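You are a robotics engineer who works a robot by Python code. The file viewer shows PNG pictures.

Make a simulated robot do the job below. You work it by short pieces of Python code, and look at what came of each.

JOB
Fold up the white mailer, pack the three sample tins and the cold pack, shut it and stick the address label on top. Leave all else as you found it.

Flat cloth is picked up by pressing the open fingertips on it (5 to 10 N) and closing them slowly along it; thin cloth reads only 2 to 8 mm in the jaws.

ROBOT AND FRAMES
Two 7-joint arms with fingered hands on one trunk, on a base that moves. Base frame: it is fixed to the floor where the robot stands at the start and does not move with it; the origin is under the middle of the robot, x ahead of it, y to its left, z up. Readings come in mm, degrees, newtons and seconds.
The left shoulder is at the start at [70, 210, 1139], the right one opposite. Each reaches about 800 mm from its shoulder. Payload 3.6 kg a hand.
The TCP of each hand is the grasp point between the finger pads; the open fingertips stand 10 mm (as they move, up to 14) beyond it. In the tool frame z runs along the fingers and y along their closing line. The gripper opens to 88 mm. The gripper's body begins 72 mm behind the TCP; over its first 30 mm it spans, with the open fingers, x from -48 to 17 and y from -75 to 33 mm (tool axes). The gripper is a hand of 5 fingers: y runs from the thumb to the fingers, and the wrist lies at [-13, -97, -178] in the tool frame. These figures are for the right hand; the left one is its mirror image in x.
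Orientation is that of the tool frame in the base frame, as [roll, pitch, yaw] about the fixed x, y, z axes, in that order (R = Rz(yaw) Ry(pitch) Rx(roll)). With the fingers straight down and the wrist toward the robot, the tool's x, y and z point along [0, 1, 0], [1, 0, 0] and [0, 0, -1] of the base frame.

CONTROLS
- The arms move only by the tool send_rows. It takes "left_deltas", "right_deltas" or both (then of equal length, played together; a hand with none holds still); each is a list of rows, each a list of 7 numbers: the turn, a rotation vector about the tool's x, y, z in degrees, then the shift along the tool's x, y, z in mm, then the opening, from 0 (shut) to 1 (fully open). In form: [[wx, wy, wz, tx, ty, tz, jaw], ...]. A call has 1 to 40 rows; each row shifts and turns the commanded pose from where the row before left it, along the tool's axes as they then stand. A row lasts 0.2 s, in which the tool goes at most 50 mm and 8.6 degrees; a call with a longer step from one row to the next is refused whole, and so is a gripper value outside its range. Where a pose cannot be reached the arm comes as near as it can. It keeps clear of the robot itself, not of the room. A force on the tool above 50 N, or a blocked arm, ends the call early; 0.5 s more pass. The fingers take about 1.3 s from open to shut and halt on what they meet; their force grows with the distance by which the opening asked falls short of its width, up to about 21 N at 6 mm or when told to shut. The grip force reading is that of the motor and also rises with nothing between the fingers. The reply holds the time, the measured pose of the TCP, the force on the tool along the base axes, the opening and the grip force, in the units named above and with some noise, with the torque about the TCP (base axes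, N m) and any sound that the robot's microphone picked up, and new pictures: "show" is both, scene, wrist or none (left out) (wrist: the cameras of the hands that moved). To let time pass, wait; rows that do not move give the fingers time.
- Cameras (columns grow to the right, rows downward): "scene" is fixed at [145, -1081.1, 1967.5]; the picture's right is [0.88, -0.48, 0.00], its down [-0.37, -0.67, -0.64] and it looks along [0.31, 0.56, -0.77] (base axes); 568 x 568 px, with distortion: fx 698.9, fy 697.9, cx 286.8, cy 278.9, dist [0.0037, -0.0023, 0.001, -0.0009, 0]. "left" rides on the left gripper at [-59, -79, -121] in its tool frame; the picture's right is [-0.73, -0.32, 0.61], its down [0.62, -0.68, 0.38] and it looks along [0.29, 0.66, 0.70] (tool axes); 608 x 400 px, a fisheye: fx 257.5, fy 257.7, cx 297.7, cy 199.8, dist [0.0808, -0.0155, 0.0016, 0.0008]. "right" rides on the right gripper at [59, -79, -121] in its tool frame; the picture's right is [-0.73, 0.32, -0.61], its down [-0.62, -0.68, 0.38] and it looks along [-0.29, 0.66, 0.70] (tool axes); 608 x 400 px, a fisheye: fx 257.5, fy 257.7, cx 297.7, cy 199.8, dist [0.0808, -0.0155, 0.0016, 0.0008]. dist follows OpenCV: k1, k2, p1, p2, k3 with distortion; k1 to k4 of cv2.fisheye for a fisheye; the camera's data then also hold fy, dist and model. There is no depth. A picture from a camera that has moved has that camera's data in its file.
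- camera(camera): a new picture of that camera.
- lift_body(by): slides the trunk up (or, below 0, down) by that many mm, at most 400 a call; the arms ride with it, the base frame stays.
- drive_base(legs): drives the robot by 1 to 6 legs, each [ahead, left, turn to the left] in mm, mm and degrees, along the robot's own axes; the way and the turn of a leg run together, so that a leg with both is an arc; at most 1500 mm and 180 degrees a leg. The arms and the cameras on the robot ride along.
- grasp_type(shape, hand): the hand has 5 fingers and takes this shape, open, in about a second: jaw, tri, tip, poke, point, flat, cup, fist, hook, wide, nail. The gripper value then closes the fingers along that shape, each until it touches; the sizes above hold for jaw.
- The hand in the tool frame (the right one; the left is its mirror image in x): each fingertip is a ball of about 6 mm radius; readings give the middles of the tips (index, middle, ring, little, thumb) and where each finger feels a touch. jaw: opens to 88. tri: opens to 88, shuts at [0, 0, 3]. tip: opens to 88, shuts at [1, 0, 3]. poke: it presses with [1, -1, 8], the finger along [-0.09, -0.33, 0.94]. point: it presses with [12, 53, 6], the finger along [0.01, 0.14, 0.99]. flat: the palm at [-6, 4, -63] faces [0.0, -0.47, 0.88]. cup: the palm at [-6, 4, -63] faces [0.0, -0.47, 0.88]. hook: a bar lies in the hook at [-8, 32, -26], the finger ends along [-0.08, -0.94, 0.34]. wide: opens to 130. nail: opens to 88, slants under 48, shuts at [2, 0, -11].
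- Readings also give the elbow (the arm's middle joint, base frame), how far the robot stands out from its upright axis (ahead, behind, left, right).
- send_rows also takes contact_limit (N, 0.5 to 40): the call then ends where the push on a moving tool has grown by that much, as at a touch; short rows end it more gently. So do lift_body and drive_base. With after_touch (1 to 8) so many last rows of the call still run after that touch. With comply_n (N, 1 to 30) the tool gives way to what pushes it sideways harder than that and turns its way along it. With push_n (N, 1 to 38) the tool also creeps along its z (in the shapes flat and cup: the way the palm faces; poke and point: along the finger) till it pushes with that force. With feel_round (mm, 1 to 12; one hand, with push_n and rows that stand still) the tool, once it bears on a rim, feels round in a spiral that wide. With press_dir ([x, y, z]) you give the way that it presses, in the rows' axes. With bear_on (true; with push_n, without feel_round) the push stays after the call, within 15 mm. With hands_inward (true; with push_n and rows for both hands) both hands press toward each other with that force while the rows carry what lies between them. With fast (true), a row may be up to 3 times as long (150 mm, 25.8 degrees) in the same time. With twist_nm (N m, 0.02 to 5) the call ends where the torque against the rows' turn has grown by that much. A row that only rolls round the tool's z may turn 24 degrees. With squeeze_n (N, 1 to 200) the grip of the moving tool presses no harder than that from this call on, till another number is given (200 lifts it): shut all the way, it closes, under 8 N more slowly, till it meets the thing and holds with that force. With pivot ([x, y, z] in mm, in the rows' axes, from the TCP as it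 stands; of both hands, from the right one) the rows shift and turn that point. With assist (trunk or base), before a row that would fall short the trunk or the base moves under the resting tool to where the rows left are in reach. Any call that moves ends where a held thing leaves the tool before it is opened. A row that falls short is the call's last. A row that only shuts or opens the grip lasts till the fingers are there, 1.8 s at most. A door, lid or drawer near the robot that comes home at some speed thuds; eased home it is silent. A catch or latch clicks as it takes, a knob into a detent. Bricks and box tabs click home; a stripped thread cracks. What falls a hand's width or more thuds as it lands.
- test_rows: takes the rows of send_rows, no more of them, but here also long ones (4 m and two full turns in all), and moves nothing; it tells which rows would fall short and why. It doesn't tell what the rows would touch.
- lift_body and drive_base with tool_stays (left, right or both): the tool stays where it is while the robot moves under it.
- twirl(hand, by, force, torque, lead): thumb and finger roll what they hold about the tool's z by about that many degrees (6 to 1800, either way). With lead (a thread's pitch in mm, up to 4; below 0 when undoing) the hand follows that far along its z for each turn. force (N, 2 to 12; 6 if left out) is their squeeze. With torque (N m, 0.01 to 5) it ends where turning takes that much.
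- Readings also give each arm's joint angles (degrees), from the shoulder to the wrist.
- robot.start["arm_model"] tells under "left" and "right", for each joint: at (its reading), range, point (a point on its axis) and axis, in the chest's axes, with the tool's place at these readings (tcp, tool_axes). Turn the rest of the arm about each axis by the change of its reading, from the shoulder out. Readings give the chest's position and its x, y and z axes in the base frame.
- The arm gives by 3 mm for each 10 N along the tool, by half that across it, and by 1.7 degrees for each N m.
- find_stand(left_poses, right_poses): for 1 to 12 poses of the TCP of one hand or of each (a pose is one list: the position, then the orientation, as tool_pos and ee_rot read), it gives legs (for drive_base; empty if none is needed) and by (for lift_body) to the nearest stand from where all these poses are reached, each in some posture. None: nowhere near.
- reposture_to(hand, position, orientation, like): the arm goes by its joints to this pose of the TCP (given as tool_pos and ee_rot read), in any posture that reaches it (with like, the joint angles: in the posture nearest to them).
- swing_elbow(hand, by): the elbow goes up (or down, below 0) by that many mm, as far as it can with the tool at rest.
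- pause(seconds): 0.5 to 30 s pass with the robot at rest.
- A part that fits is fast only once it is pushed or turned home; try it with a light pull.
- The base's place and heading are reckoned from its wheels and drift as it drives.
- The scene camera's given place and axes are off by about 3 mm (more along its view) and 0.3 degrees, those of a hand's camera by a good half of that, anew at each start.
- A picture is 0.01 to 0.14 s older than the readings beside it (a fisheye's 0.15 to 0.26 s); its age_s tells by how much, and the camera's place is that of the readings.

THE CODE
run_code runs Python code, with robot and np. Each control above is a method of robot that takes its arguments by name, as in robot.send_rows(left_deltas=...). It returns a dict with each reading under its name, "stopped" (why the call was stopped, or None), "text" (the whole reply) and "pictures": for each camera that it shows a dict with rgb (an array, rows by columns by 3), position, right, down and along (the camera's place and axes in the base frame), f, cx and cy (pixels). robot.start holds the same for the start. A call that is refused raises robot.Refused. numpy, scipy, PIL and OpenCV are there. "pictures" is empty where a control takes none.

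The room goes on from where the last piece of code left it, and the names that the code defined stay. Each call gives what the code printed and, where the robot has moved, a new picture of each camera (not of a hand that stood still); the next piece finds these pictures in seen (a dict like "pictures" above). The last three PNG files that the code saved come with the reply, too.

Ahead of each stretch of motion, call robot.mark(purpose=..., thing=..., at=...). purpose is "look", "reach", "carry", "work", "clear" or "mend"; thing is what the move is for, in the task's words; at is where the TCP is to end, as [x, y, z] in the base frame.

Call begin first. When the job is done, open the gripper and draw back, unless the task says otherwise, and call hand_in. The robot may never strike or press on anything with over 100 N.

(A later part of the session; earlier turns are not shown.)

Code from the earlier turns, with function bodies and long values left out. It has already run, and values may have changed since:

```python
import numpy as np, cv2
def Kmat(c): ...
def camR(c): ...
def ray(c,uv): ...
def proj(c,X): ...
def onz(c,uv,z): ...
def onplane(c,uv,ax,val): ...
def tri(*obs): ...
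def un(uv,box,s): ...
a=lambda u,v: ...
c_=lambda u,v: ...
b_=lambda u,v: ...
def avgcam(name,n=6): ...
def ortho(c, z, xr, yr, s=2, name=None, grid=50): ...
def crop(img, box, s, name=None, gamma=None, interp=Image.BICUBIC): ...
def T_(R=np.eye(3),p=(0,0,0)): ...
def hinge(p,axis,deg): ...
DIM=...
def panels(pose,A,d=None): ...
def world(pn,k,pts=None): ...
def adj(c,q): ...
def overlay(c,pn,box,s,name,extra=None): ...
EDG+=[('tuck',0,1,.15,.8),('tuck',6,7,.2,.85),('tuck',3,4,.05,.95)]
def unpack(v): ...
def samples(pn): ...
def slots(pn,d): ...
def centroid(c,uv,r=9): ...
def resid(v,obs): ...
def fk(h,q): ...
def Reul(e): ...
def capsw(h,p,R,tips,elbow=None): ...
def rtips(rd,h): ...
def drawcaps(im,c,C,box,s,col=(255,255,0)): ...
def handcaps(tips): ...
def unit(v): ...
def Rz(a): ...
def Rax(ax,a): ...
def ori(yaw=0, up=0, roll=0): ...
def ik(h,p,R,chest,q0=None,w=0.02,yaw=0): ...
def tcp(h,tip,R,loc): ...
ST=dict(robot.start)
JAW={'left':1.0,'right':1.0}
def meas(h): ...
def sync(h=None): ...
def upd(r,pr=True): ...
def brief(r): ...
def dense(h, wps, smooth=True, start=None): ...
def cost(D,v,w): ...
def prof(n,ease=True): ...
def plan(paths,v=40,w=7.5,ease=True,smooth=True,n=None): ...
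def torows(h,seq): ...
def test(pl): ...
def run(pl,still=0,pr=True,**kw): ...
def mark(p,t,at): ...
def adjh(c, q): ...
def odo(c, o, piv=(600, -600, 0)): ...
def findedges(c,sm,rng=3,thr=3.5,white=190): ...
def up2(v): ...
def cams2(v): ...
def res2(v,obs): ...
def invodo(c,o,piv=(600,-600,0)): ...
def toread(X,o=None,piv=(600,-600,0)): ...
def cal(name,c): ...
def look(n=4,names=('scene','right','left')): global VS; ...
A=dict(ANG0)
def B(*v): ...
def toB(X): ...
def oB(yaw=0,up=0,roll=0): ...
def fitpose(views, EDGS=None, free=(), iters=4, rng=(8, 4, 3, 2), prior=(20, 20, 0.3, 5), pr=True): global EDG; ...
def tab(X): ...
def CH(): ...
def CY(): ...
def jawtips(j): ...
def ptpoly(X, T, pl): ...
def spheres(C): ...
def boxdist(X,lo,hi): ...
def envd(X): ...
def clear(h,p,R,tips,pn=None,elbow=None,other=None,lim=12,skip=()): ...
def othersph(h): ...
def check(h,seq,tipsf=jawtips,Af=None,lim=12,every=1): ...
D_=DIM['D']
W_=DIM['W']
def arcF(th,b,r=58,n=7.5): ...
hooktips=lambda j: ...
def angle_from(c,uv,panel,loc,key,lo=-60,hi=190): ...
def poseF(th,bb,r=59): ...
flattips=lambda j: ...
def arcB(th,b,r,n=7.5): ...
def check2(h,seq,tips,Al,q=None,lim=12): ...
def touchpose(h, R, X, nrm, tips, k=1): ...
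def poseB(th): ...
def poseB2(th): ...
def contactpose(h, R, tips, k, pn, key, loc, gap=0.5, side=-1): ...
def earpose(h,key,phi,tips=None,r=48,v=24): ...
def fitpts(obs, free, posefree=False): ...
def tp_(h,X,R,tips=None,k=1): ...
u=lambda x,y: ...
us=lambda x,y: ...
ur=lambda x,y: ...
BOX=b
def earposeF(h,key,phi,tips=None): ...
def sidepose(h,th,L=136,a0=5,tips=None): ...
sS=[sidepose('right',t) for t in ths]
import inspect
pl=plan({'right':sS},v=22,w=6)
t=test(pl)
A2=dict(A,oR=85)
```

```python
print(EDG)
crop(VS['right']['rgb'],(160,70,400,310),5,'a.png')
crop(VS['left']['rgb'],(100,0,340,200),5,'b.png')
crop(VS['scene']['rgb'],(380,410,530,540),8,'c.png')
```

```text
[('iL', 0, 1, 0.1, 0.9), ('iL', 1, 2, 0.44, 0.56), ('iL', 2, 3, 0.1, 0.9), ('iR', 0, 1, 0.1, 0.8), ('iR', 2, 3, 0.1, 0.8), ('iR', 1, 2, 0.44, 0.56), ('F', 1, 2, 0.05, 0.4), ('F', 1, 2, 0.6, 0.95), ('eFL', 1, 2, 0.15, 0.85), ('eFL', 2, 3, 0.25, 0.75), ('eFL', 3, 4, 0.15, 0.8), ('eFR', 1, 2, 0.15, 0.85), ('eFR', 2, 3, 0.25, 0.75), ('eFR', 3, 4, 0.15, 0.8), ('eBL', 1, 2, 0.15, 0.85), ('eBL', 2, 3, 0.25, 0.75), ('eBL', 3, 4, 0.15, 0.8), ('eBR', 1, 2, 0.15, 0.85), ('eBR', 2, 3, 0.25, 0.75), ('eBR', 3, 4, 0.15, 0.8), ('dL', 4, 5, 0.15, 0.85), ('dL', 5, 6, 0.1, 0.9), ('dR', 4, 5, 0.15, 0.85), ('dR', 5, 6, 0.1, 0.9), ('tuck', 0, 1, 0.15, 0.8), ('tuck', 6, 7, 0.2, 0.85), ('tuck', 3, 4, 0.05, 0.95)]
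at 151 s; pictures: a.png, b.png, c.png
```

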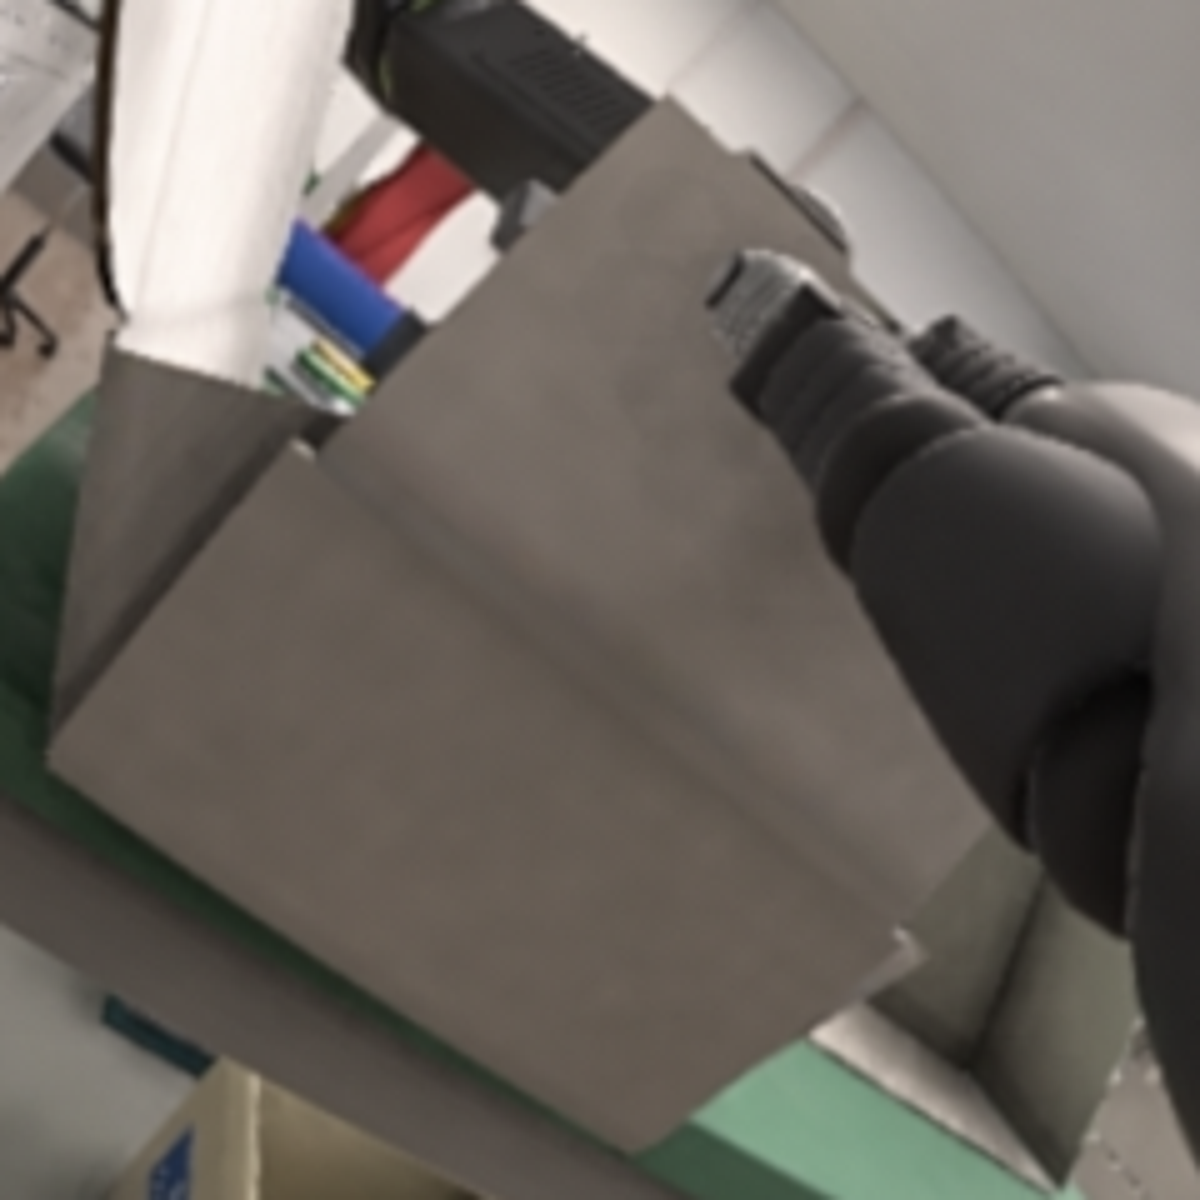

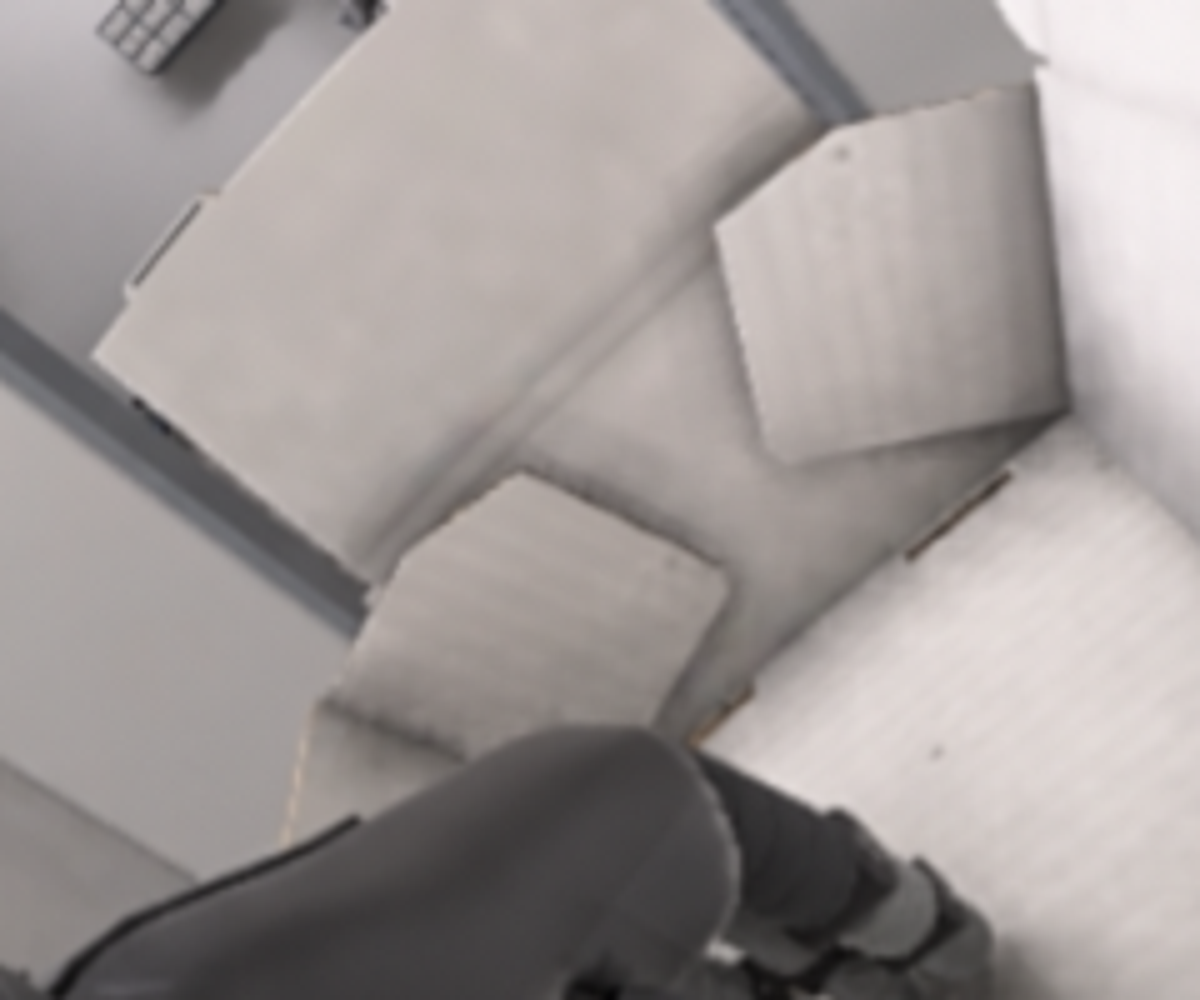

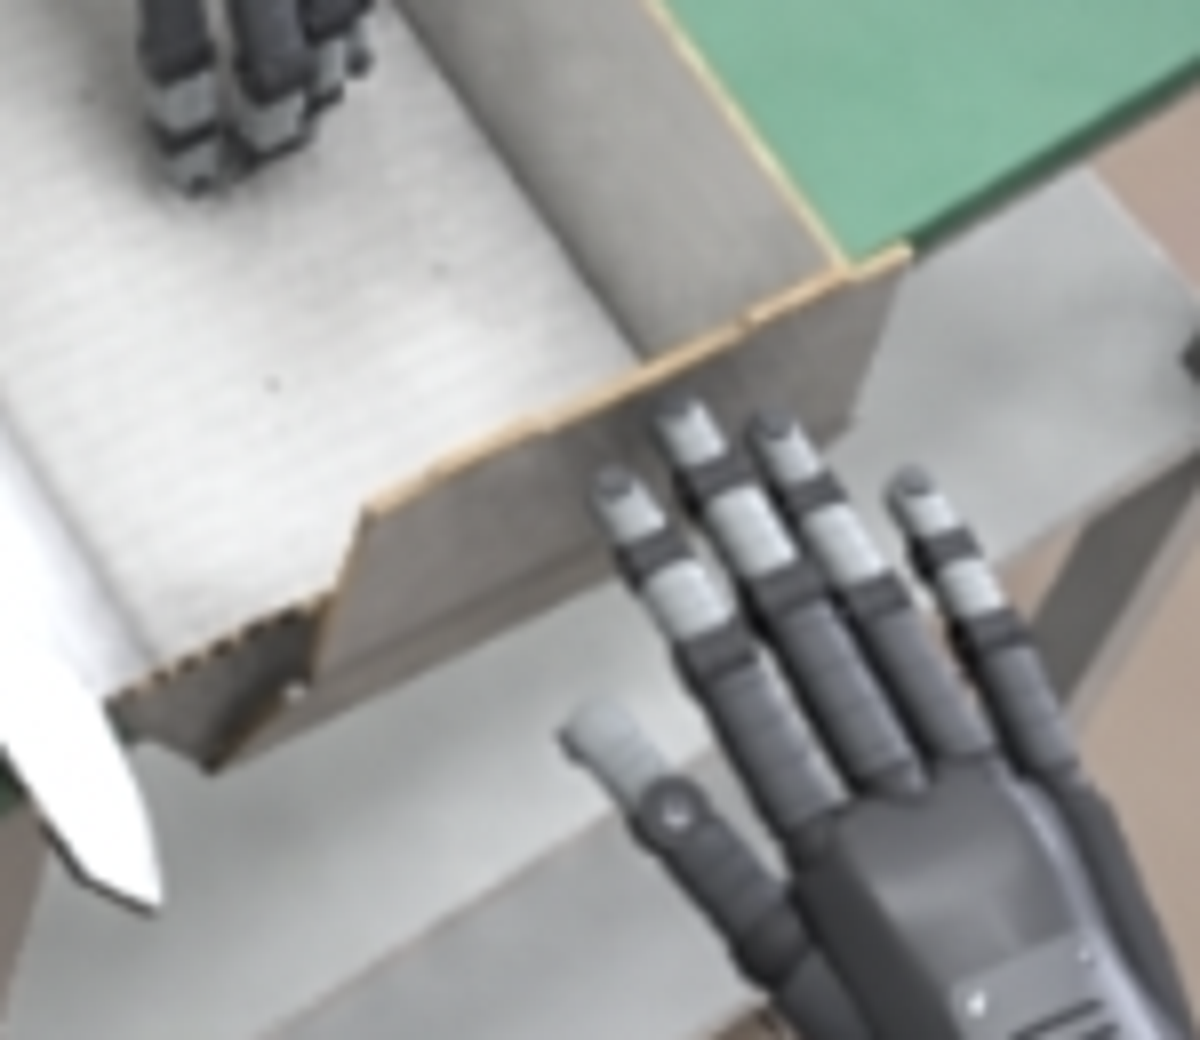

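```python
A['oR']=80
d=DIM;y1=W_+d['So'];y2=y1+d['Sp'];y3=y2+d['Si']
Rr,Lc,Sc=VS['right'],VS['left'],VS['scene']
ur=lambda u,v:un((u,v),(160,70),5);ul=lambda u,v:un((u,v),(100,0),5);us=lambda u,v:un((u,v),(380,410),8)
obs=[(Rr,ur(667,95),'iR',(-d['Di1'],-y3)),(Rr,ur(297,440),'oR',(-70,-y1)),(Rr,ur(897,930),'oR',(70,-y1)),(Rr,ur(48,765),'oR',(-70,-W_)),(Rr,ur(630,1152),'oR',(70,-W_)),
(Lc,ul(93,354),'iR',(d['Di1'],-y3)),(Lc,ul(368,597),'oR',(70,-y1)),
(Sc,us(368,510),'iR',(-d['Di1'],-y3)),(Sc,us(907,250),'iR',(d['Di1'],-y3)),(Sc,us(295,692),'oR',(-70,-y1))]
b,a2=fitpts(obs,['oR','iR'])
b,a2=fitpts(obs,['oR','iR'],True)
print(toB(np.array(ST['right_tool_pos'])), np.round([toB(np.array(ST['right_tool_pos'])+meas('right')[1]@t) for t in np.array(ST['right_fingertips'])],1))
```

```text
[ 623.  -641.9  803.    -2.4] {'oR': np.float64(75.3), 'iR': np.float64(19.7)} res [ 1.7 -2.7 -0.4 -0.4  4.7  3.1 -1.  -2.7  1.8 -1.  -3.8 -0.7 -4.1 -1.3  1.3 -1.   0.8 -2.   1.2  0.9]
[ 622.9 -639.1  803.    -2.6] {'oR': np.float64(73.7), 'iR': np.float64(20.6)} res [ 0.7 -2.7 -1.4 -0.6  3.7  2.8 -0.6 -4.3  1.  -2.8 -3.  -1.  -3.5 -1.   0.9 -0.7  0.6 -1.5  0.5  0.6]
[  -8.8 -188.8   65.6] [[ -16.2 -142.   135.8]
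 [   4.5 -134.1  135.8]
 [  21.2 -143.3  132.2]
 [  38.6 -165.6  129.8]
 [ -41.9 -176.8  127.1]]
at 151 s; pictures: none, as the robot has not moved
```

```python
A.update(oR=75,sR=10,iR=10)
def wallpts(th,ph,L):
    dv=lambda x:np.array([-np.cos(np.radians(x)),np.sin(np.radians(x))])
    p1=np.array([0,-1.2])+75*dv(th);p2=p1+6.5*dv(th+ph/2);n=dv(th+ph-90)
    return p1,p2,p2+L*dv(th+ph)+7.4*n
def rollpose(h,th,ph,L,al=None,j=None,ct=None,a0=0,gap=0):
    g=1 if h=='left' else -1
    p1,p2,f=wallpts(th,ph,L)
    if al is None:
        t=np.array([-8.0-gap,ct]);dd=np.linalg.norm(f-t);js=np.linspace(0,1,201);ds=[np.linalg.norm((jawtips(x)[1]-jawtips(x)[4])[1:]) for x in js]
        j=float(np.interp(dd,ds,js));v=(jawtips(j)[1]-jawtips(j)[4])[1:];al=np.degrees(np.arctan2(*(f-t)[::-1])+np.arctan2(v[1],v[0]))
    R=oB(-g*90,al);tp=jawtips(j)[1]
    X=B(a0+9,g*(W_-f[0]),f[1]);return (tcp(h,X,R,tp),R,j),al
keys=[(84,20,34,46,1.0,None,0),(89,40,42,50,1.0,None,0),(90,62,45,48,0.95,None,0),(90,85,45,None,None,27,2),(90,105,44,None,None,30,0),(90,125,43,None,None,31,0),(90,145,42,None,None,31,0),(90,160,42,None,None,31,0),(90,174,42,None,None,30,0)]
sR_=[];Al=[]
for th,ph,L,al,j,ct,gap in keys:
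    s,al=rollpose('right',th,ph,L,al,j,ct,gap=gap);sR_.append(s);Al.append(dict(oR=th,sR=ph/2,iR=ph/2,eFR=90,eBR=90));print(ph,round(al),round(s[2],2),np.round(toB(s[0])),'thumb',np.round(toB(s[0]+s[1]@jawtips(s[2])[4])))
q=check2('right',sR_,jawtips,Al,lim=10)
```

```text
20 46 1.0 [   0. -157.   81.] thumb [   0. -191.   44.]
40 50 1.0 [  -0. -127.   81.] thumb [  -0. -158.   42.]
62 48 0.95 [  -0. -108.   74.] thumb [  -0. -139.   37.]
85 48 0.84 [ -0. -96.  60.] thumb [   0. -124.   27.]
105 37 0.68 [ -0. -94.  54.] thumb [   0. -122.   30.]
125 27 0.54 [ -0. -96.  47.] thumb [  -0. -122.   31.]
145 18 0.39 [  -0. -100.   41.] thumb [   0. -122.   31.]
160 11 0.27 [  -0. -104.   37.] thumb [   0. -122.   31.]
174 7 0.15 [  -0. -108.   35.] thumb [  -0. -122.   30.]
0 {'oR': 84, 'sR': 10.0, 'iR': 10.0, 'eFR': 90, 'eBR': 90} [   0. -157.   81.] q [ 61.  50. -84.  78. -11.  58.  71.] e0 m23 ['iR-t1 -0']
1 {'oR': 89, 'sR': 20.0, 'iR': 20.0, 'eFR': 90, 'eBR': 90} [  -0. -127.   81.] q [ 59.  46. -82.  77.  -9.  57.  69.] e0 m24 ['iR-t1 -1']
2 {'oR': 90, 'sR': 31.0, 'iR': 31.0, 'eFR': 90, 'eBR': 90} [  -0. -108.   74.] q [ 59.  44. -83.  78. -11.  53.  70.] e0 m28 ['iR-t1 -1']
3 {'oR': 90, 'sR': 42.5, 'iR': 42.5, 'eFR': 90, 'eBR': 90} [ -0. -96.  60.] q [ 58.  42. -83.  76. -11.  53.  69.] e0 m28 ['eFR-t4 7', 'oR-t4 1', 'iR-t0 -2']
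4 {'oR': 90, 'sR': 52.5, 'iR': 52.5, 'eFR': 90, 'eBR': 90} [ -0. -94.  54.] q [ 65.  43. -90.  81. -19.  45.  78.] e0 m36 ['eFR-t4 6', 'eBR-t4 9', 'oR-t4 -1', 'iR-t0 -2']
5 {'oR': 90, 'sR': 62.5, 'iR': 62.5, 'eFR': 90, 'eBR': 90} [ -0. -96.  47.] q [ 73.  42. -98.  84. -28.  40.  89.] e0 m41 ['eFR-t4 6', 'eBR-t4 9', 'oR-t4 -1', 'iR-t0 -2']
6 {'oR': 90, 'sR': 72.5, 'iR': 72.5, 'eFR': 90, 'eBR': 90} [  -0. -100.   41.] q [  79.   41. -104.   86.  -37.   38.  100.] e0 m43 ['eFR-t4 6', 'eBR-t4 9', 'oR-t4 -1', 'sR-th 9', 'iR-t0 -1']
7 {'oR': 90, 'sR': 80.0, 'iR': 80.0, 'eFR': 90, 'eBR': 90} [  -0. -104.   37.] q [  84.   39. -109.   87.  -45.   37.  109.] e0 m38 ['eFR-t4 6', 'eBR-t4 9', 'oR-t4 -1', 'sR-th 7', 'iR-t0 -1']
8 {'oR': 90, 'sR': 87.0, 'iR': 87.0, 'eFR': 90, 'eBR': 90} [  -0. -108.   35.] q [  86.   38. -110.   88.  -50.   38.  115.] e0 m37 ['eFR-t4 6', 'eBR-t4 9', 'oR-t4 -1', 'sR-th 7', 'iR-t0 -0']
at 151 s; pictures: none, as the robot has not moved
```

```python
mark('work','right side wall of the mailer',sR_[3][0])
r=robot.grasp_type(shape='jaw',hand='right');upd(r);sync('right');JAW['right']=1.0
pl=plan({'right':sR_[:4]},v=16,w=5)
t=test(pl)
print([round(x[2],2) for x in pl['right']])
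if 'every row is in reach' in t['text']:
    r=run(pl,still=1)
look(3)
A2=dict(A,**Al[3])
overlay(VS['scene'],panels(BOX,A2),(360,380,540,560),6,'a.png')
overlay(VS['right'],panels(BOX,A2),(0,0,608,400),2,'b.png')
overlay(VS['left'],panels(BOX,A2),(80,0,400,240),4,'c.png')
```

```text
t 151.6 stopped: None ['left_still pressing with: 18', 'left_touch: [-, [12.9, 51.7, 9.0], -, -, [4.2, -51.1, 6.7]]', 'right_touch: [-, [-6.2, 56.5, 8.7], -, -, -]']
  l [628.4, -587.7, 811.3] [178.2, 4.3, -1.9] F [-0.3, 2.9, 17.9] T [-0.46, -0.19, 0.08] op 77.3 0.0 q [ 56.  34. -65.  78.  97. -69. -58.]
  r [606.2, -830.2, 868.5] [138.0, -0.1, 173.5] F [0.7, -0.4, -0.3] T [0.02, 0.01, 0.0] op 83.9 0.0 q [ 60.  56. -85.  82. -12.  54.  71.]
test 9 rows: every row is in reach
right fingertips at the last pose, as now bent (base frame): [[615.0, -702.0, 897.0], [630.0, -701.0, 897.0], [643.0, -703.0, 900.0], [657.0, -718.0, 911.0], [612.0, -766.0, 826.0]]
[np.float64(1.0), np.float64(1.0), np.float64(1.0), np.float64(1.0), np.float64(1.0), np.float64(0.98), np.float64(0.94), np.float64(0.87), np.float64(0.84)]
t 154.3 stopped: None ['left_still pressing with: 18', 'left_touch: [-, [11.9, 52.8, 9.2], -, -, [4.3, -50.1, 7.4]]', 'right_touch: [[4.8, 27.6, 6.5], [-10.0, 31.8, 9.2], -, -, [-3.0, -24.8, 9.2]]', "right joints allow a turn about the tool's z of: [250.0, -40.0]"]
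  l [628.2, -587.5, 811.3] [178.1, 4.2, -2.0] F [0.0, 2.6, 16.8] T [-0.56, -0.13, -0.03] op 76.4 0.0 q [ 56.  34. -65.  78.  97. -69. -58.]
  r [621.0, -738.5, 863.2] [132.5, 0.4, 177.7] F [-0.8, -4.3, 3.4] T [0.0, 0.02, -0.03] op 46.7 3.7 q [ 59.  42. -84.  76. -11.  53.  69.]
   err right [ 2.2 -0.7  0. ] 0.5 deg
at 155 s; pictures: scene, right, a.png, b.png, c.png
```

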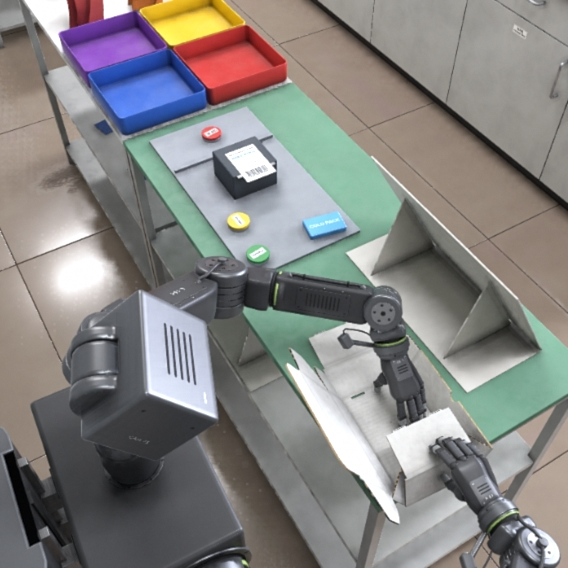

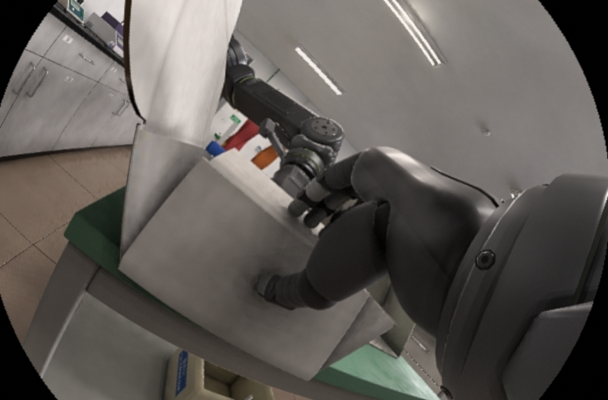

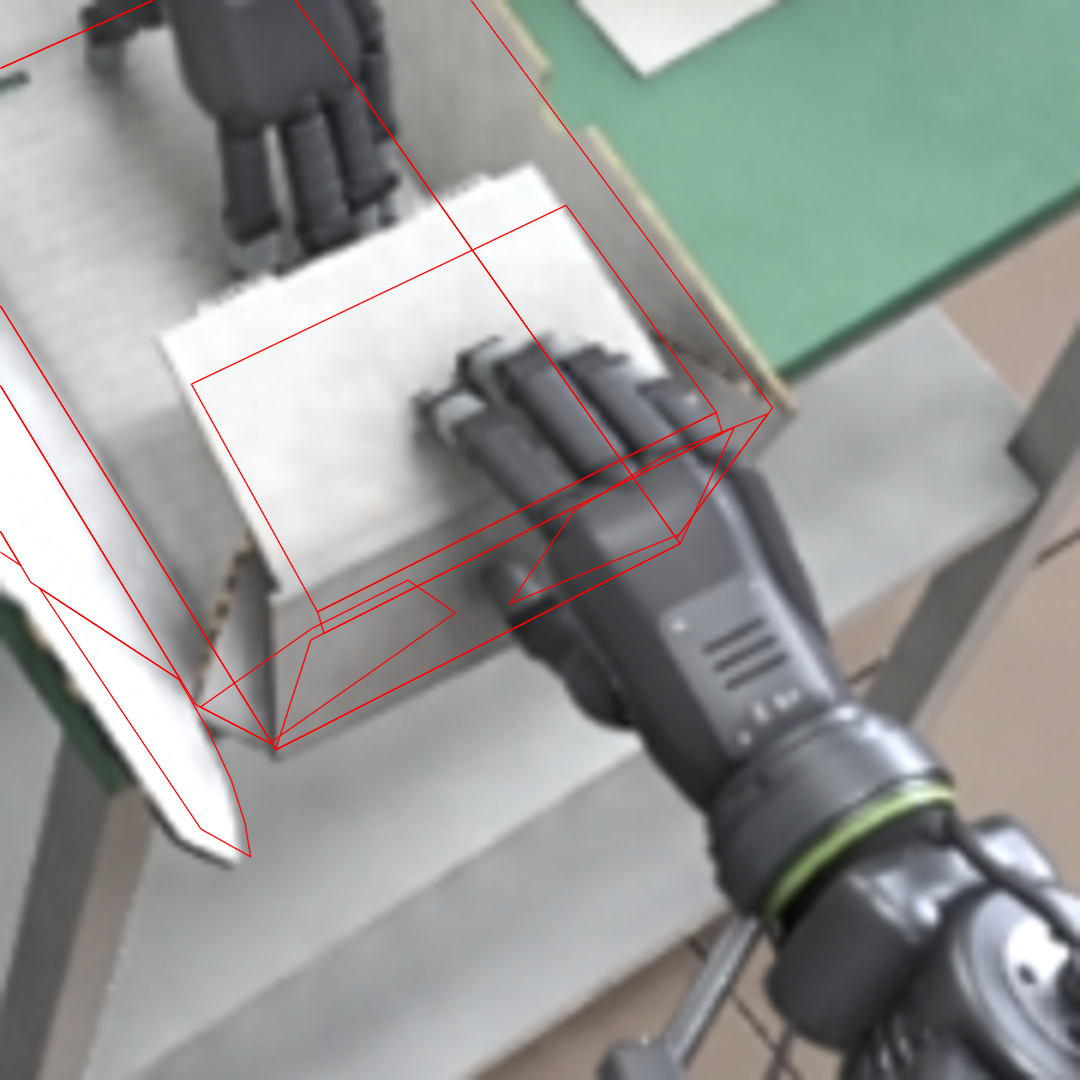

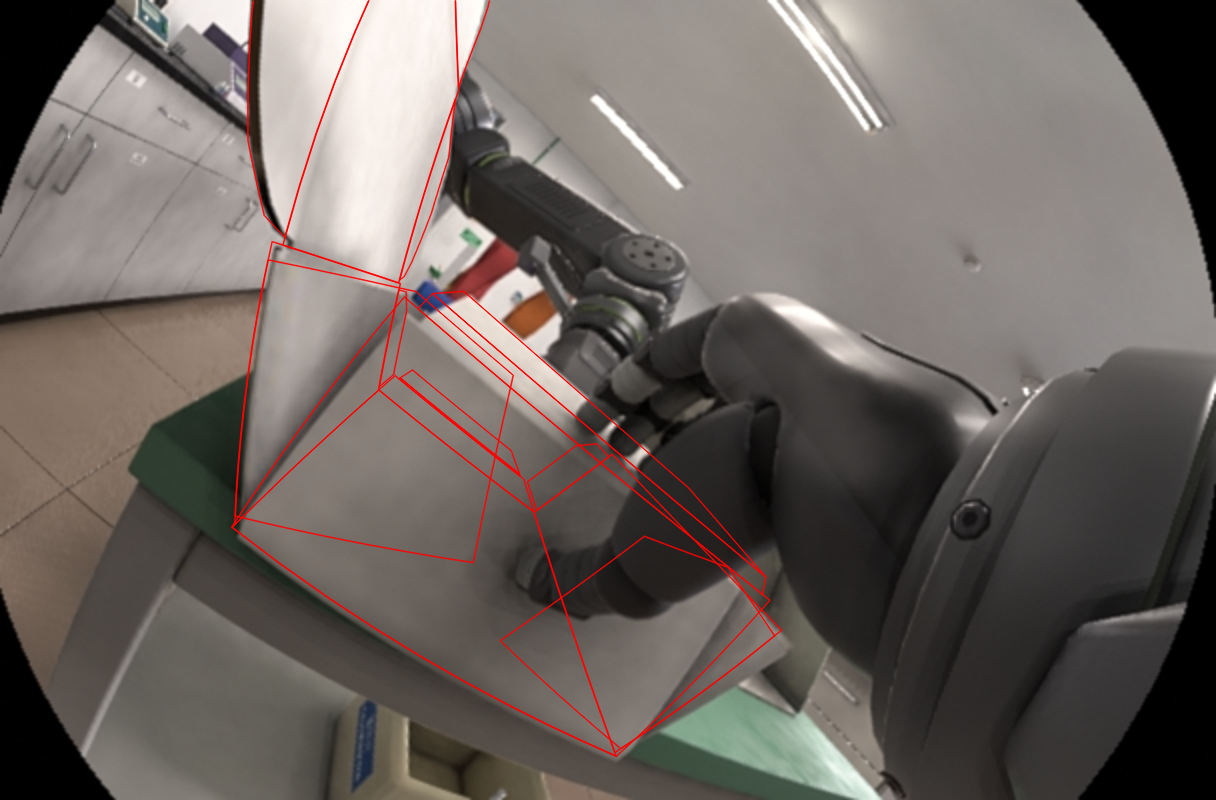

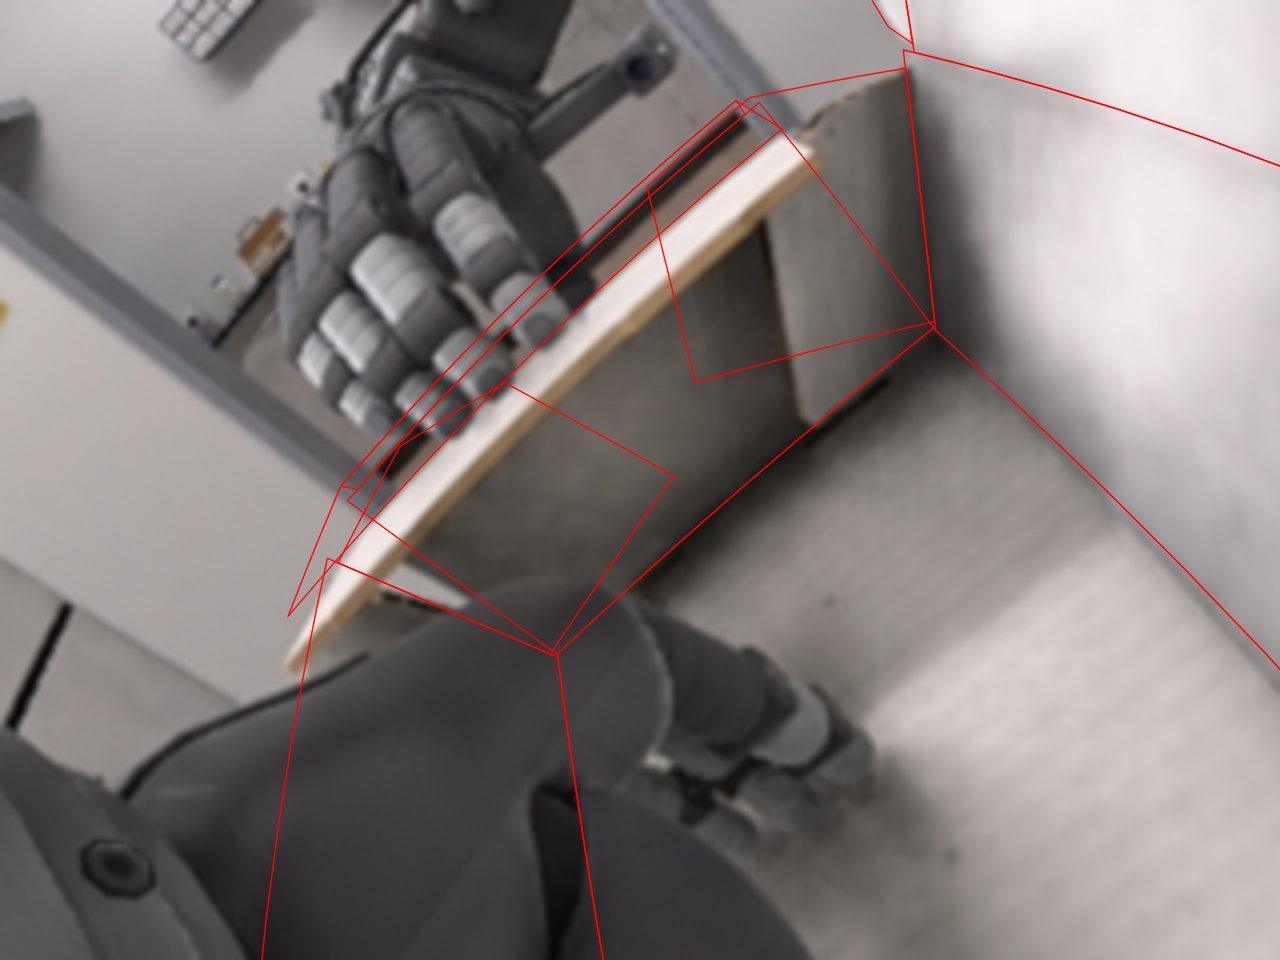

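```python
print(ST['text'])
r=robot.camera(camera='right');print(r['text'])
look(3)
crop(VS['right']['rgb'],(100,100,420,400),4,'a.png')
crop(VS['left']['rgb'],(120,0,380,200),5,'b.png')
crop(VS['scene']['rgb'],(370,390,520,530),8,'c.png')
```

```text
time_s: 154.3
left_tool_pos: [628.2, -587.5, 811.3]
left_ee_rot: [178.1, 4.2, -2.0]
left_force: [0.0, 2.6, 16.8]
left_still pressing with: 18
left_torque: [-0.56, -0.13, -0.03]
left_opening: 76.4
left_finger_force: 0.0
left_shape: jaw
left_fingertips: [[-4.8, 49.7, 1.3], [8.6, 50.0, 3.2], [22.7, 50.3, 0.5], [36.1, 48.5, -16.3], [-0.2, -46.9, 0.6]]
left_touch: [-, [11.9, 52.8, 9.2], -, -, [4.3, -50.1, 7.4]]
left_joint angles: [56.2, 33.6, -65.1, 78.2, 97.0, -69.0, -58.0]
left_elbow: [416.8, -320.3, 1005.9]
right_tool_pos: [621.0, -738.5, 863.2]
right_ee_rot: [132.5, 0.4, 177.7]
right_force: [-0.8, -4.3, 3.4]
right_torque: [0.0, 0.02, -0.03]
right_opening: 46.7
right_finger_force: 3.7
right_shape: jaw
right_fingertips: [[5.8, 30.7, 3.9], [-9.7, 32.9, 3.0], [-22.4, 30.9, 0.4], [-36.7, 32.9, -9.3], [0.6, -24.4, 2.8]]
right_touch: [[4.8, 27.6, 6.5], [-10.0, 31.8, 9.2], -, -, [-3.0, -24.8, 9.2]]
right_joint angles: [58.6, 41.9, -83.6, 76.3, -11.2, 52.6, 69.0]
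right_elbow: [386.0, -1070.2, 1018.6]
right joints allow a turn about the tool's z of: [250.0, -40.0]
trunk travel left (down, up): [-681.0, 259.0]
robot x, y, heading: [107.6, -671.4, -0.6]
stands out: [596.0, 267.0, 434.0, 462.0]
chest position: [111.6, -671.8, 1146.4]
chest axes: [[0.9999, -0.016, -0.0004], [0.016, 0.9999, 0.0006], [0.0004, -0.0006, 1.0]]
taken
at 157 s; pictures: a.png, b.png, c.png
```

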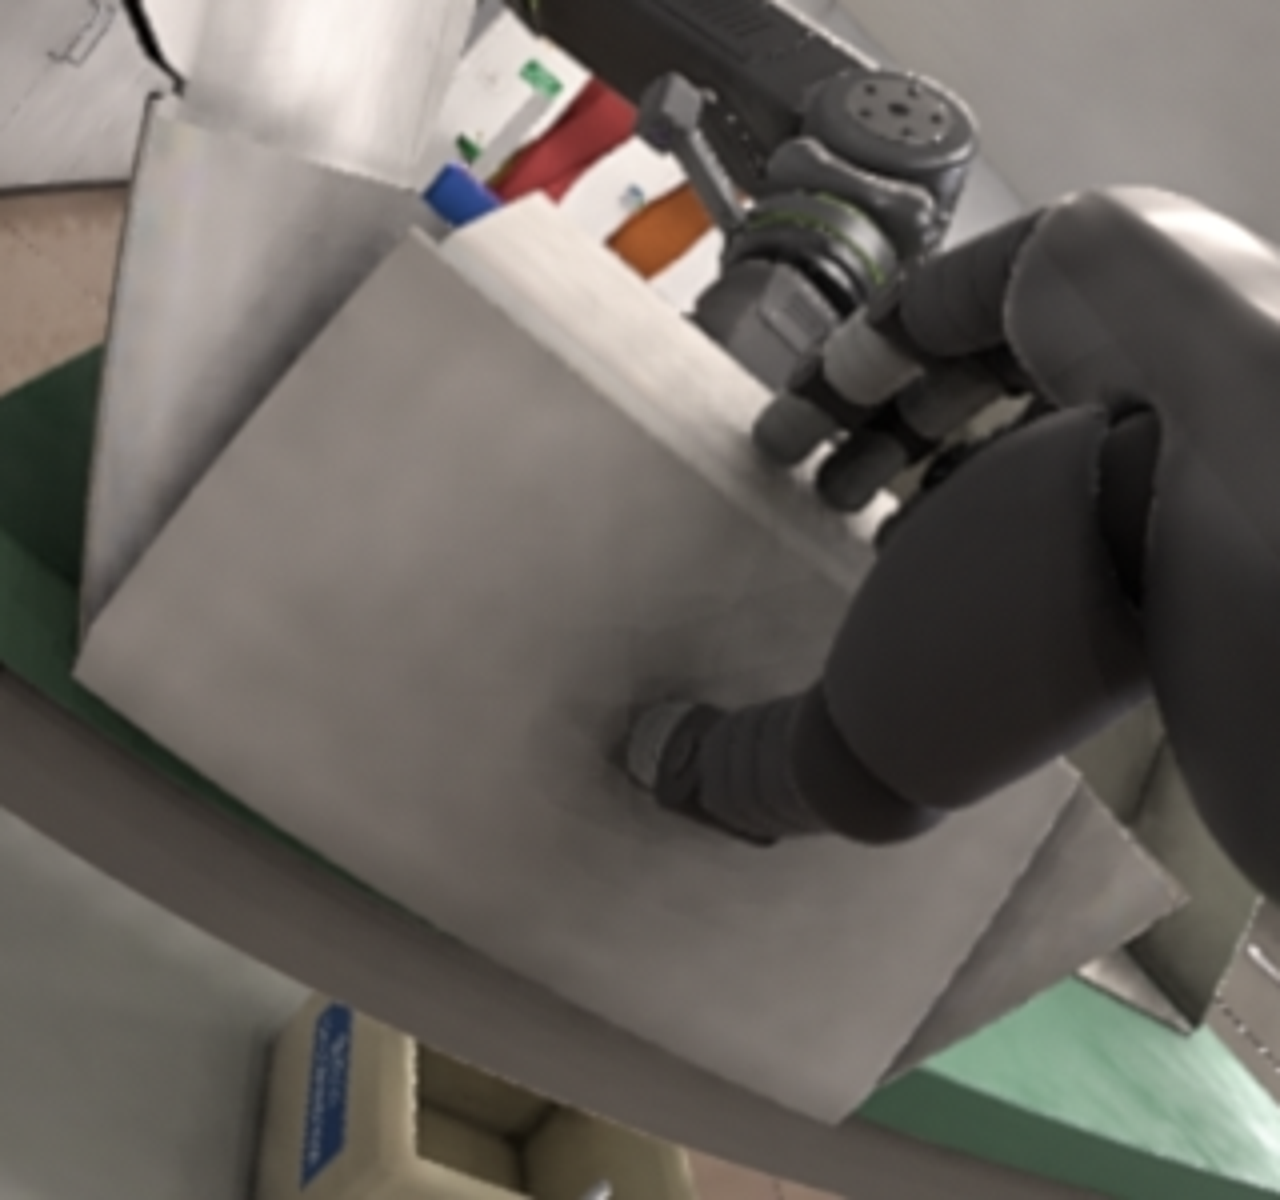

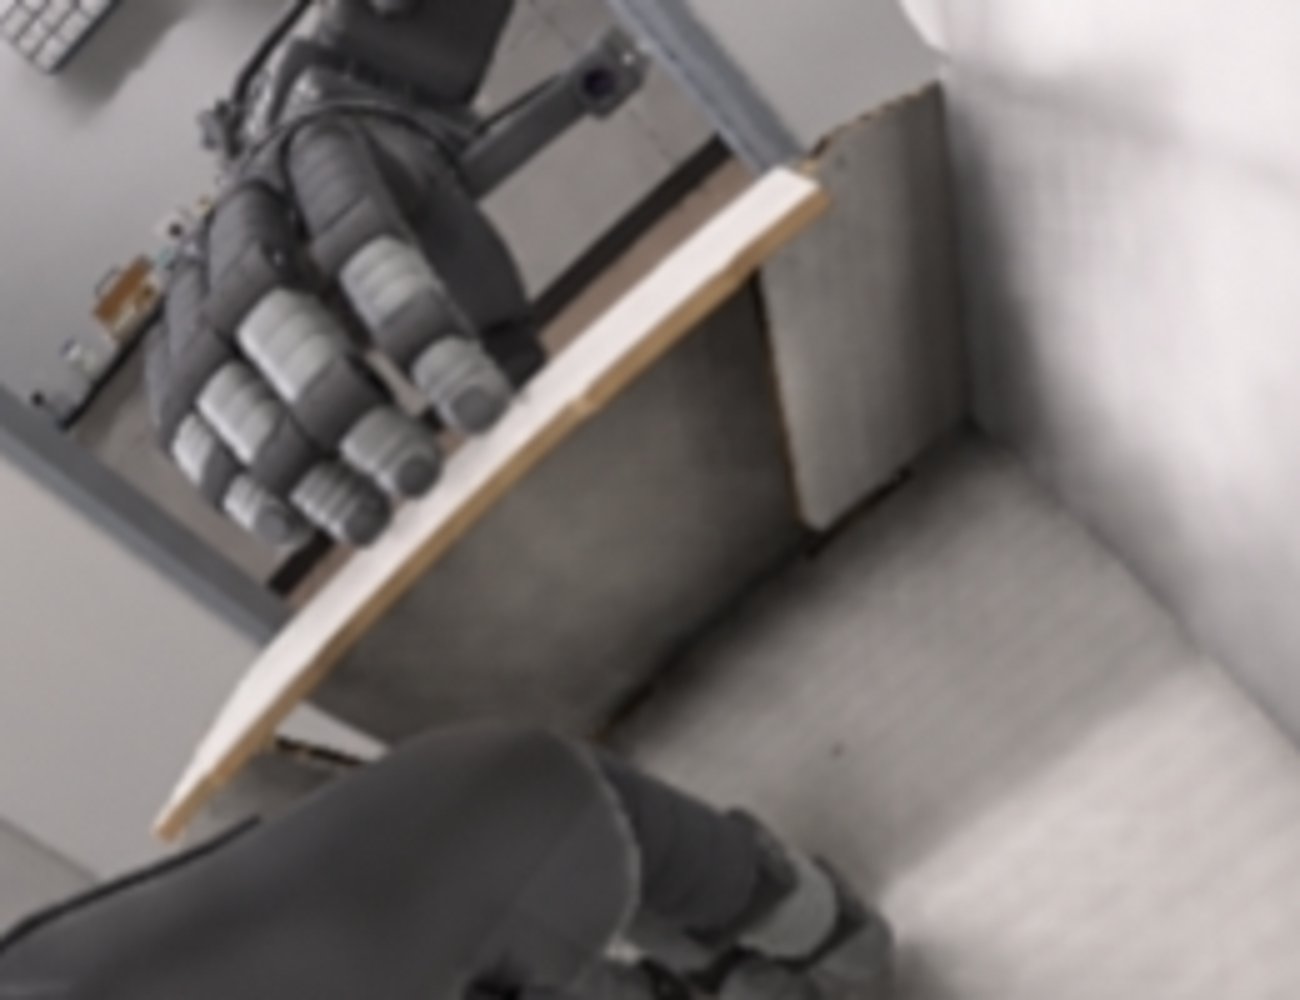

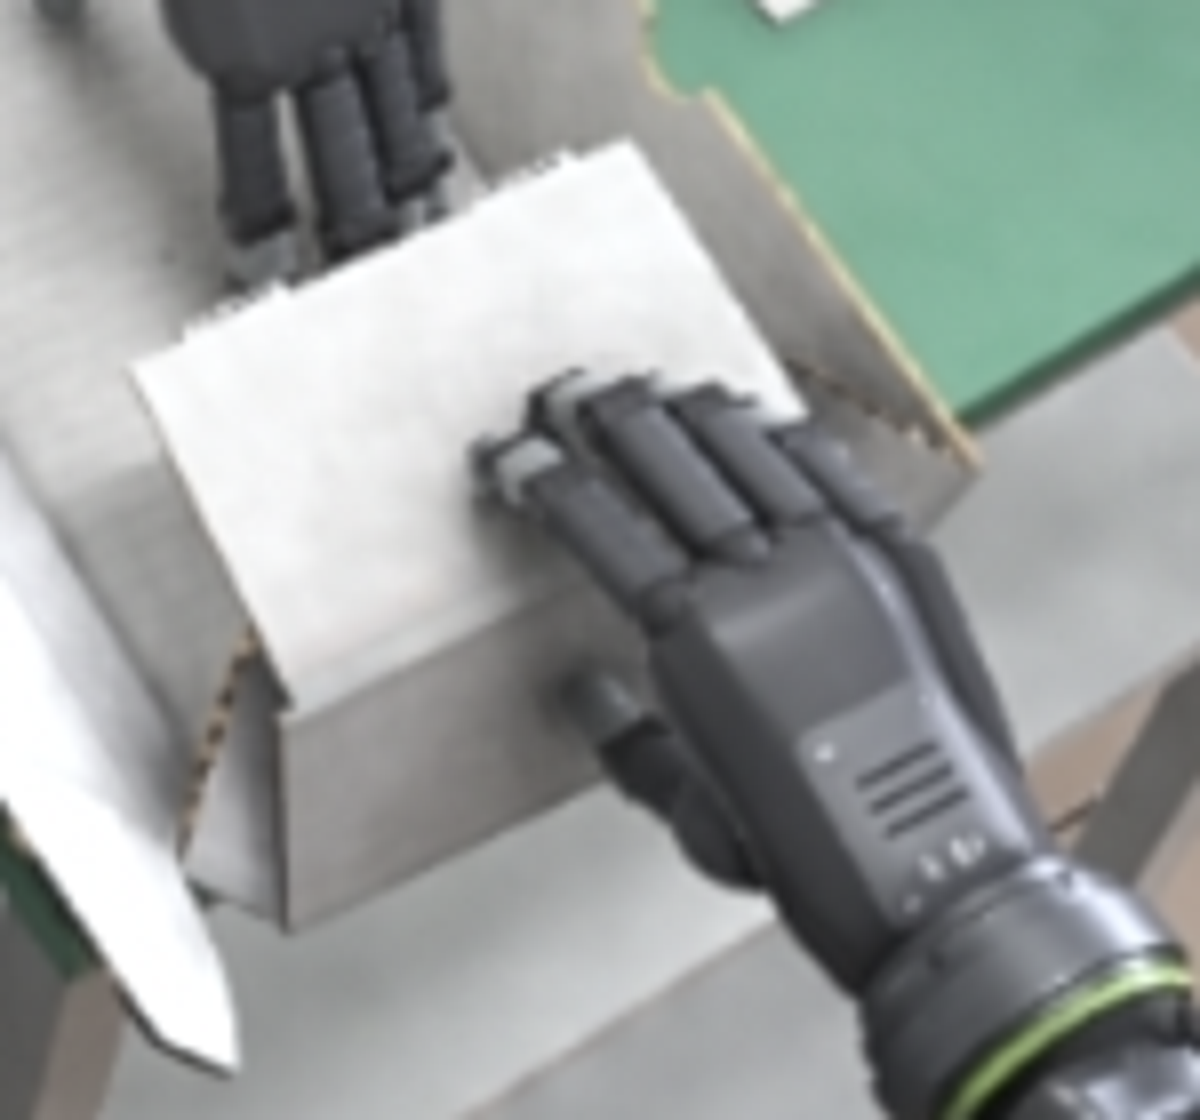

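```python
A.update(oR=105,sR=38,iR=38,eBR=125,eFR=135)
Rr,Lc,Sc=VS['right'],VS['left'],VS['scene']
ur=lambda u,v:un((u,v),(100,100),4);ul=lambda u,v:un((u,v),(120,0),5);us=lambda u,v:un((u,v),(370,390),8)
We=112
obs=[(Rr,ur(543,192),'iR',(-d['Di1'],-y3)),(Rr,ur(413,228),'oR',(-70,-y1)),(Rr,ur(1078,775),'oR',(70,-y1)),(Rr,ur(75,677),'oR',(-70,-W_)),(Rr,ur(833,1122),'oR',(70,-W_)),(Rr,ur(1186,898),'F',(D_+d['Hf'],-We)),(Rr,ur(150,105),'B',(-D_-68.1,-We)),
(Lc,ul(825,200),'iR',(-d['Di1'],-y3)),(Lc,ul(160,835),'iR',(d['Di1'],-y3)),(Lc,ul(812,530),'eBR',(-D_-2.5,-We-d['Le'])),(Lc,ul(940,85),'B',(-D_-68.1,-We)),
(Sc,us(133,372),'iR',(-d['Di1'],-y3)),(Sc,us(628,140),'iR',(d['Di1'],-y3)),(Sc,us(283,715),'oR',(-70,-y1)),(Sc,us(285,930),'oR',(-70,-W_)),(Sc,us(978,462),'F',(D_+d['Hf'],-We))]
b,a2=fitpts(obs,['oR','iR','F','B','eBR'])
b,a2=fitpts(obs,['oR','iR','F','B','eBR'],True)
p,R=meas('right')
print(toB(p), np.round([toB(p+R@t) for t in np.array(ST['right_fingertips'])],1))
pn=panels(BOX,a2)
for k in ['oR','sR','iR','eBR','eFR']: print(k,np.round([toB(x) for x in world(pn,k)]).tolist())
```

```text
[ 623.  -641.9  803.    -2.4] {'oR': np.float64(103.3), 'iR': np.float64(32.7), 'F': np.float64(69.3), 'B': np.float64(62.5), 'eBR': np.float64(133.5)} res [-4.2  0.1  1.2 -4.6  2.4 -2.8 -3.1 -4.4  1.2 -0.8  0.1 -0.4 -2.6  4.  -0.4 -1.8 -1.7  2.  -0.3  2.7 -1.4  0.  -0.5 -0.8 -0.3 -1.1  0.5 -1.3  0.2 -1.3  0.4
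 -1.3]
[ 623.5 -643.2  803.    -2.6] {'oR': np.float64(104.3), 'iR': np.float64(31.4), 'F': np.float64(70.8), 'B': np.float64(62.4), 'eBR': np.float64(134.2)} res [-3.7  0.5  1.4 -3.7  2.5 -2.1 -3.5 -3.1  2.1  0.8  0.8 -0.6 -2.9  4.3 -1.  -1.1 -2.1  2.4 -0.3  2.5 -2.1  0.1 -0.2 -1.  -0.  -1.1  0.6 -1.4  0.8 -0.8  0.4
 -0.4]
[  2.1 -96.6  60.2] [[  -3.9  -73.    80.2]
 [  11.6  -72.1   82.5]
 [  24.3  -75.3   82.9]
 [  38.6  -81.1   91. ]
 [   1.7 -111.    40.3]]
oR [[-70.0, -114.0, 0.0], [-70.0, -95.0, 73.0], [70.0, -95.0, 73.0], [70.0, -114.0, 0.0]]
sR [[-66.0, -95.0, 73.0], [-66.0, -90.0, 77.0], [66.0, -90.0, 77.0], [66.0, -95.0, 73.0]]
iR [[-66.0, -90.0, 77.0], [-63.0, -20.0, 84.0], [63.0, -20.0, 84.0], [66.0, -90.0, 77.0]]
eBR [[-71.0, -112.0, 2.0], [-30.0, -67.0, 24.0], [-54.0, -67.0, 69.0], [-78.0, -86.0, 73.0], [-101.0, -112.0, 60.0]]
eFR [[71.0, -112.0, 2.0], [28.0, -66.0, 17.0], [44.0, -66.0, 66.0], [67.0, -86.0, 73.0], [92.0, -112.0, 64.0]]
at 157 s; pictures: none, as the robot has not moved
```

```python
A.update(oR=104,sR=35,iR=35,F=70.5,B=62.4,eBR=134,eFR=140);BOX[:]=[623.3,-642.6,803,-2.6]
from scipy.optimize import brentq
def rollfix(h,th,ph,ct,j,a0=0):
    g=1 if h=='left' else -1
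    tu=-8.0/np.sin(np.radians(th))-ct/np.tan(np.radians(th));t=np.array([tu,ct]);v=(jawtips(j)[1]-jawtips(j)[4])[1:]
    L=brentq(lambda L:np.linalg.norm(wallpts(th,ph,L)[2]-t)-np.linalg.norm(v),10,110);f=wallpts(th,ph,L)[2]
    al=np.degrees(np.arctan2(*(f-t)[::-1])+np.arctan2(v[1],v[0]));R=oB(-g*90,al)
    return (tcp(h,B(a0+9,g*(W_-f[0]),f[1]),R,jawtips(j)[1]),R,j),al,L
sR2=[];Al=[]
for th,ph,ct in [(95,70,37),(89,80,36),(89,97,33),(90,113,31),(90,128,30)]:
    s,al,L=rollfix('right',th,ph,ct,0.66,a0=1);sR2.append(s);Al.append(dict(oR=th,sR=ph/2,iR=ph/2,eFR=90,eBR=90));print(th,ph,'al',round(al),'L',round(L),np.round(toB(s[0])),'thumb',np.round(toB(s[0]+s[1]@jawtips(s[2])[4])))
q=check2('right',sR2,jawtips,Al,lim=8)
```

```text
95 70 al 53 L 30 [  1. -99.  67.] thumb [   1. -119.   37.]
89 80 al 53 L 33 [   1. -103.   66.] thumb [   1. -122.   36.]
89 97 al 43 L 39 [  1. -98.  60.] thumb [   1. -122.   33.]
90 113 al 29 L 49 [  1. -92.  50.] thumb [   1. -122.   31.]
90 128 al 10 L 65 [  1. -87.  39.] thumb [   1. -122.   30.]
0 {'oR': 95, 'sR': 35.0, 'iR': 35.0, 'eFR': 90, 'eBR': 90} [  1. -99.  67.] q [ 55.  41. -80.  74.  -8.  57.  66.] e0 m24 ['eFR-t4 6', 'oR-t4 -0', 'iR-t0 -2']
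1 {'oR': 89, 'sR': 40.0, 'iR': 40.0, 'eFR': 90, 'eBR': 90} [   1. -103.   66.] q [ 55.  42. -80.  73.  -8.  57.  66.] e0 m24 ['eFR-t4 8', 'oR-t4 -1', 'iR-t0 -2']
2 {'oR': 89, 'sR': 48.5, 'iR': 48.5, 'eFR': 90, 'eBR': 90} [  1. -98.  60.] q [ 61.  43. -86.  78. -14.  50.  73.] e0 m31 ['eFR-t4 7', 'oR-t4 -1', 'iR-t0 -2']
3 {'oR': 90, 'sR': 56.5, 'iR': 56.5, 'eFR': 90, 'eBR': 90} [  1. -92.  50.] q [ 72.  42. -96.  84. -27.  41.  87.] e0 m40 ['eFR-t4 6', 'oR-t4 -0', 'iR-t0 -2']
4 {'oR': 90, 'sR': 64.0, 'iR': 64.0, 'eFR': 90, 'eBR': 90} [  1. -87.  39.] q [  86.   36. -112.   87.  -43.   35.  110.] e0 m35 ['eFR-t4 6', 'oR-th -3', 'sR-th -3', 'iR-t0 -2']
at 157 s; pictures: none, as the robot has not moved
```

```python
sync('right');JAW['right']=0.66
mark('work','right side wall of the mailer',sR2[1][0])
pl=plan({'right':sR2[:2]},v=6,w=3,n=3)
r=run(pl,still=2)
print([l for l in r['text'].split('\n') if 'right_finger' in l])
look(3)
A2=dict(A,**Al[1])
overlay(VS['scene'],panels(BOX,A2),(360,380,540,560),6,'a.png')
overlay(VS['right'],panels(BOX,A2),(0,0,608,400),2,'b.png')
overlay(VS['left'],panels(BOX,A2),(80,0,400,240),4,'c.png')
```

```text
t 159.0 stopped: None ['left_mean force: [-0.3, 2.21, 18.12]', 'left_still pressing with: 18', 'left_touch: [-, [13.7, 52.2, 8.8], -, -, [5.2, -51.1, 7.0]]', 'right_mean force: [0.29, -1.5, 1.98]', 'right_touch: [-, [-8.6, 37.8, 10.5], -, -, -]', "right joints allow a turn about the tool's z of: [250.0, -30.0]"]
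  l [628.6, -587.7, 811.3] [178.2, 4.2, -2.0] F [0.4, 2.6, 17.8] T [-0.45, -0.15, 0.03] op 76.4 0.1 q [ 56.  34. -65.  78.  97. -69. -58.]
  r [617.7, -744.3, 867.6] [126.7, 0.1, 177.2] F [1.2, -0.9, 2.5] T [0.05, -0.02, -0.04] op 58.9 0.0 q [ 55.  42. -80.  74.  -7.  57.  65.]
   err right [-1.7  1.2 -1.6] 0.3 deg
['right_finger_force: 0.0', 'right_fingertips: [[5.3, 35.1, 3.5], [-9.0, 36.4, 3.8], [-22.8, 35.0, 1.6], [-36.2, 37.1, -10.5], [0.4, -36.0, 3.1]]']
at 160 s; pictures: scene, right, a.png, b.png, c.png
```

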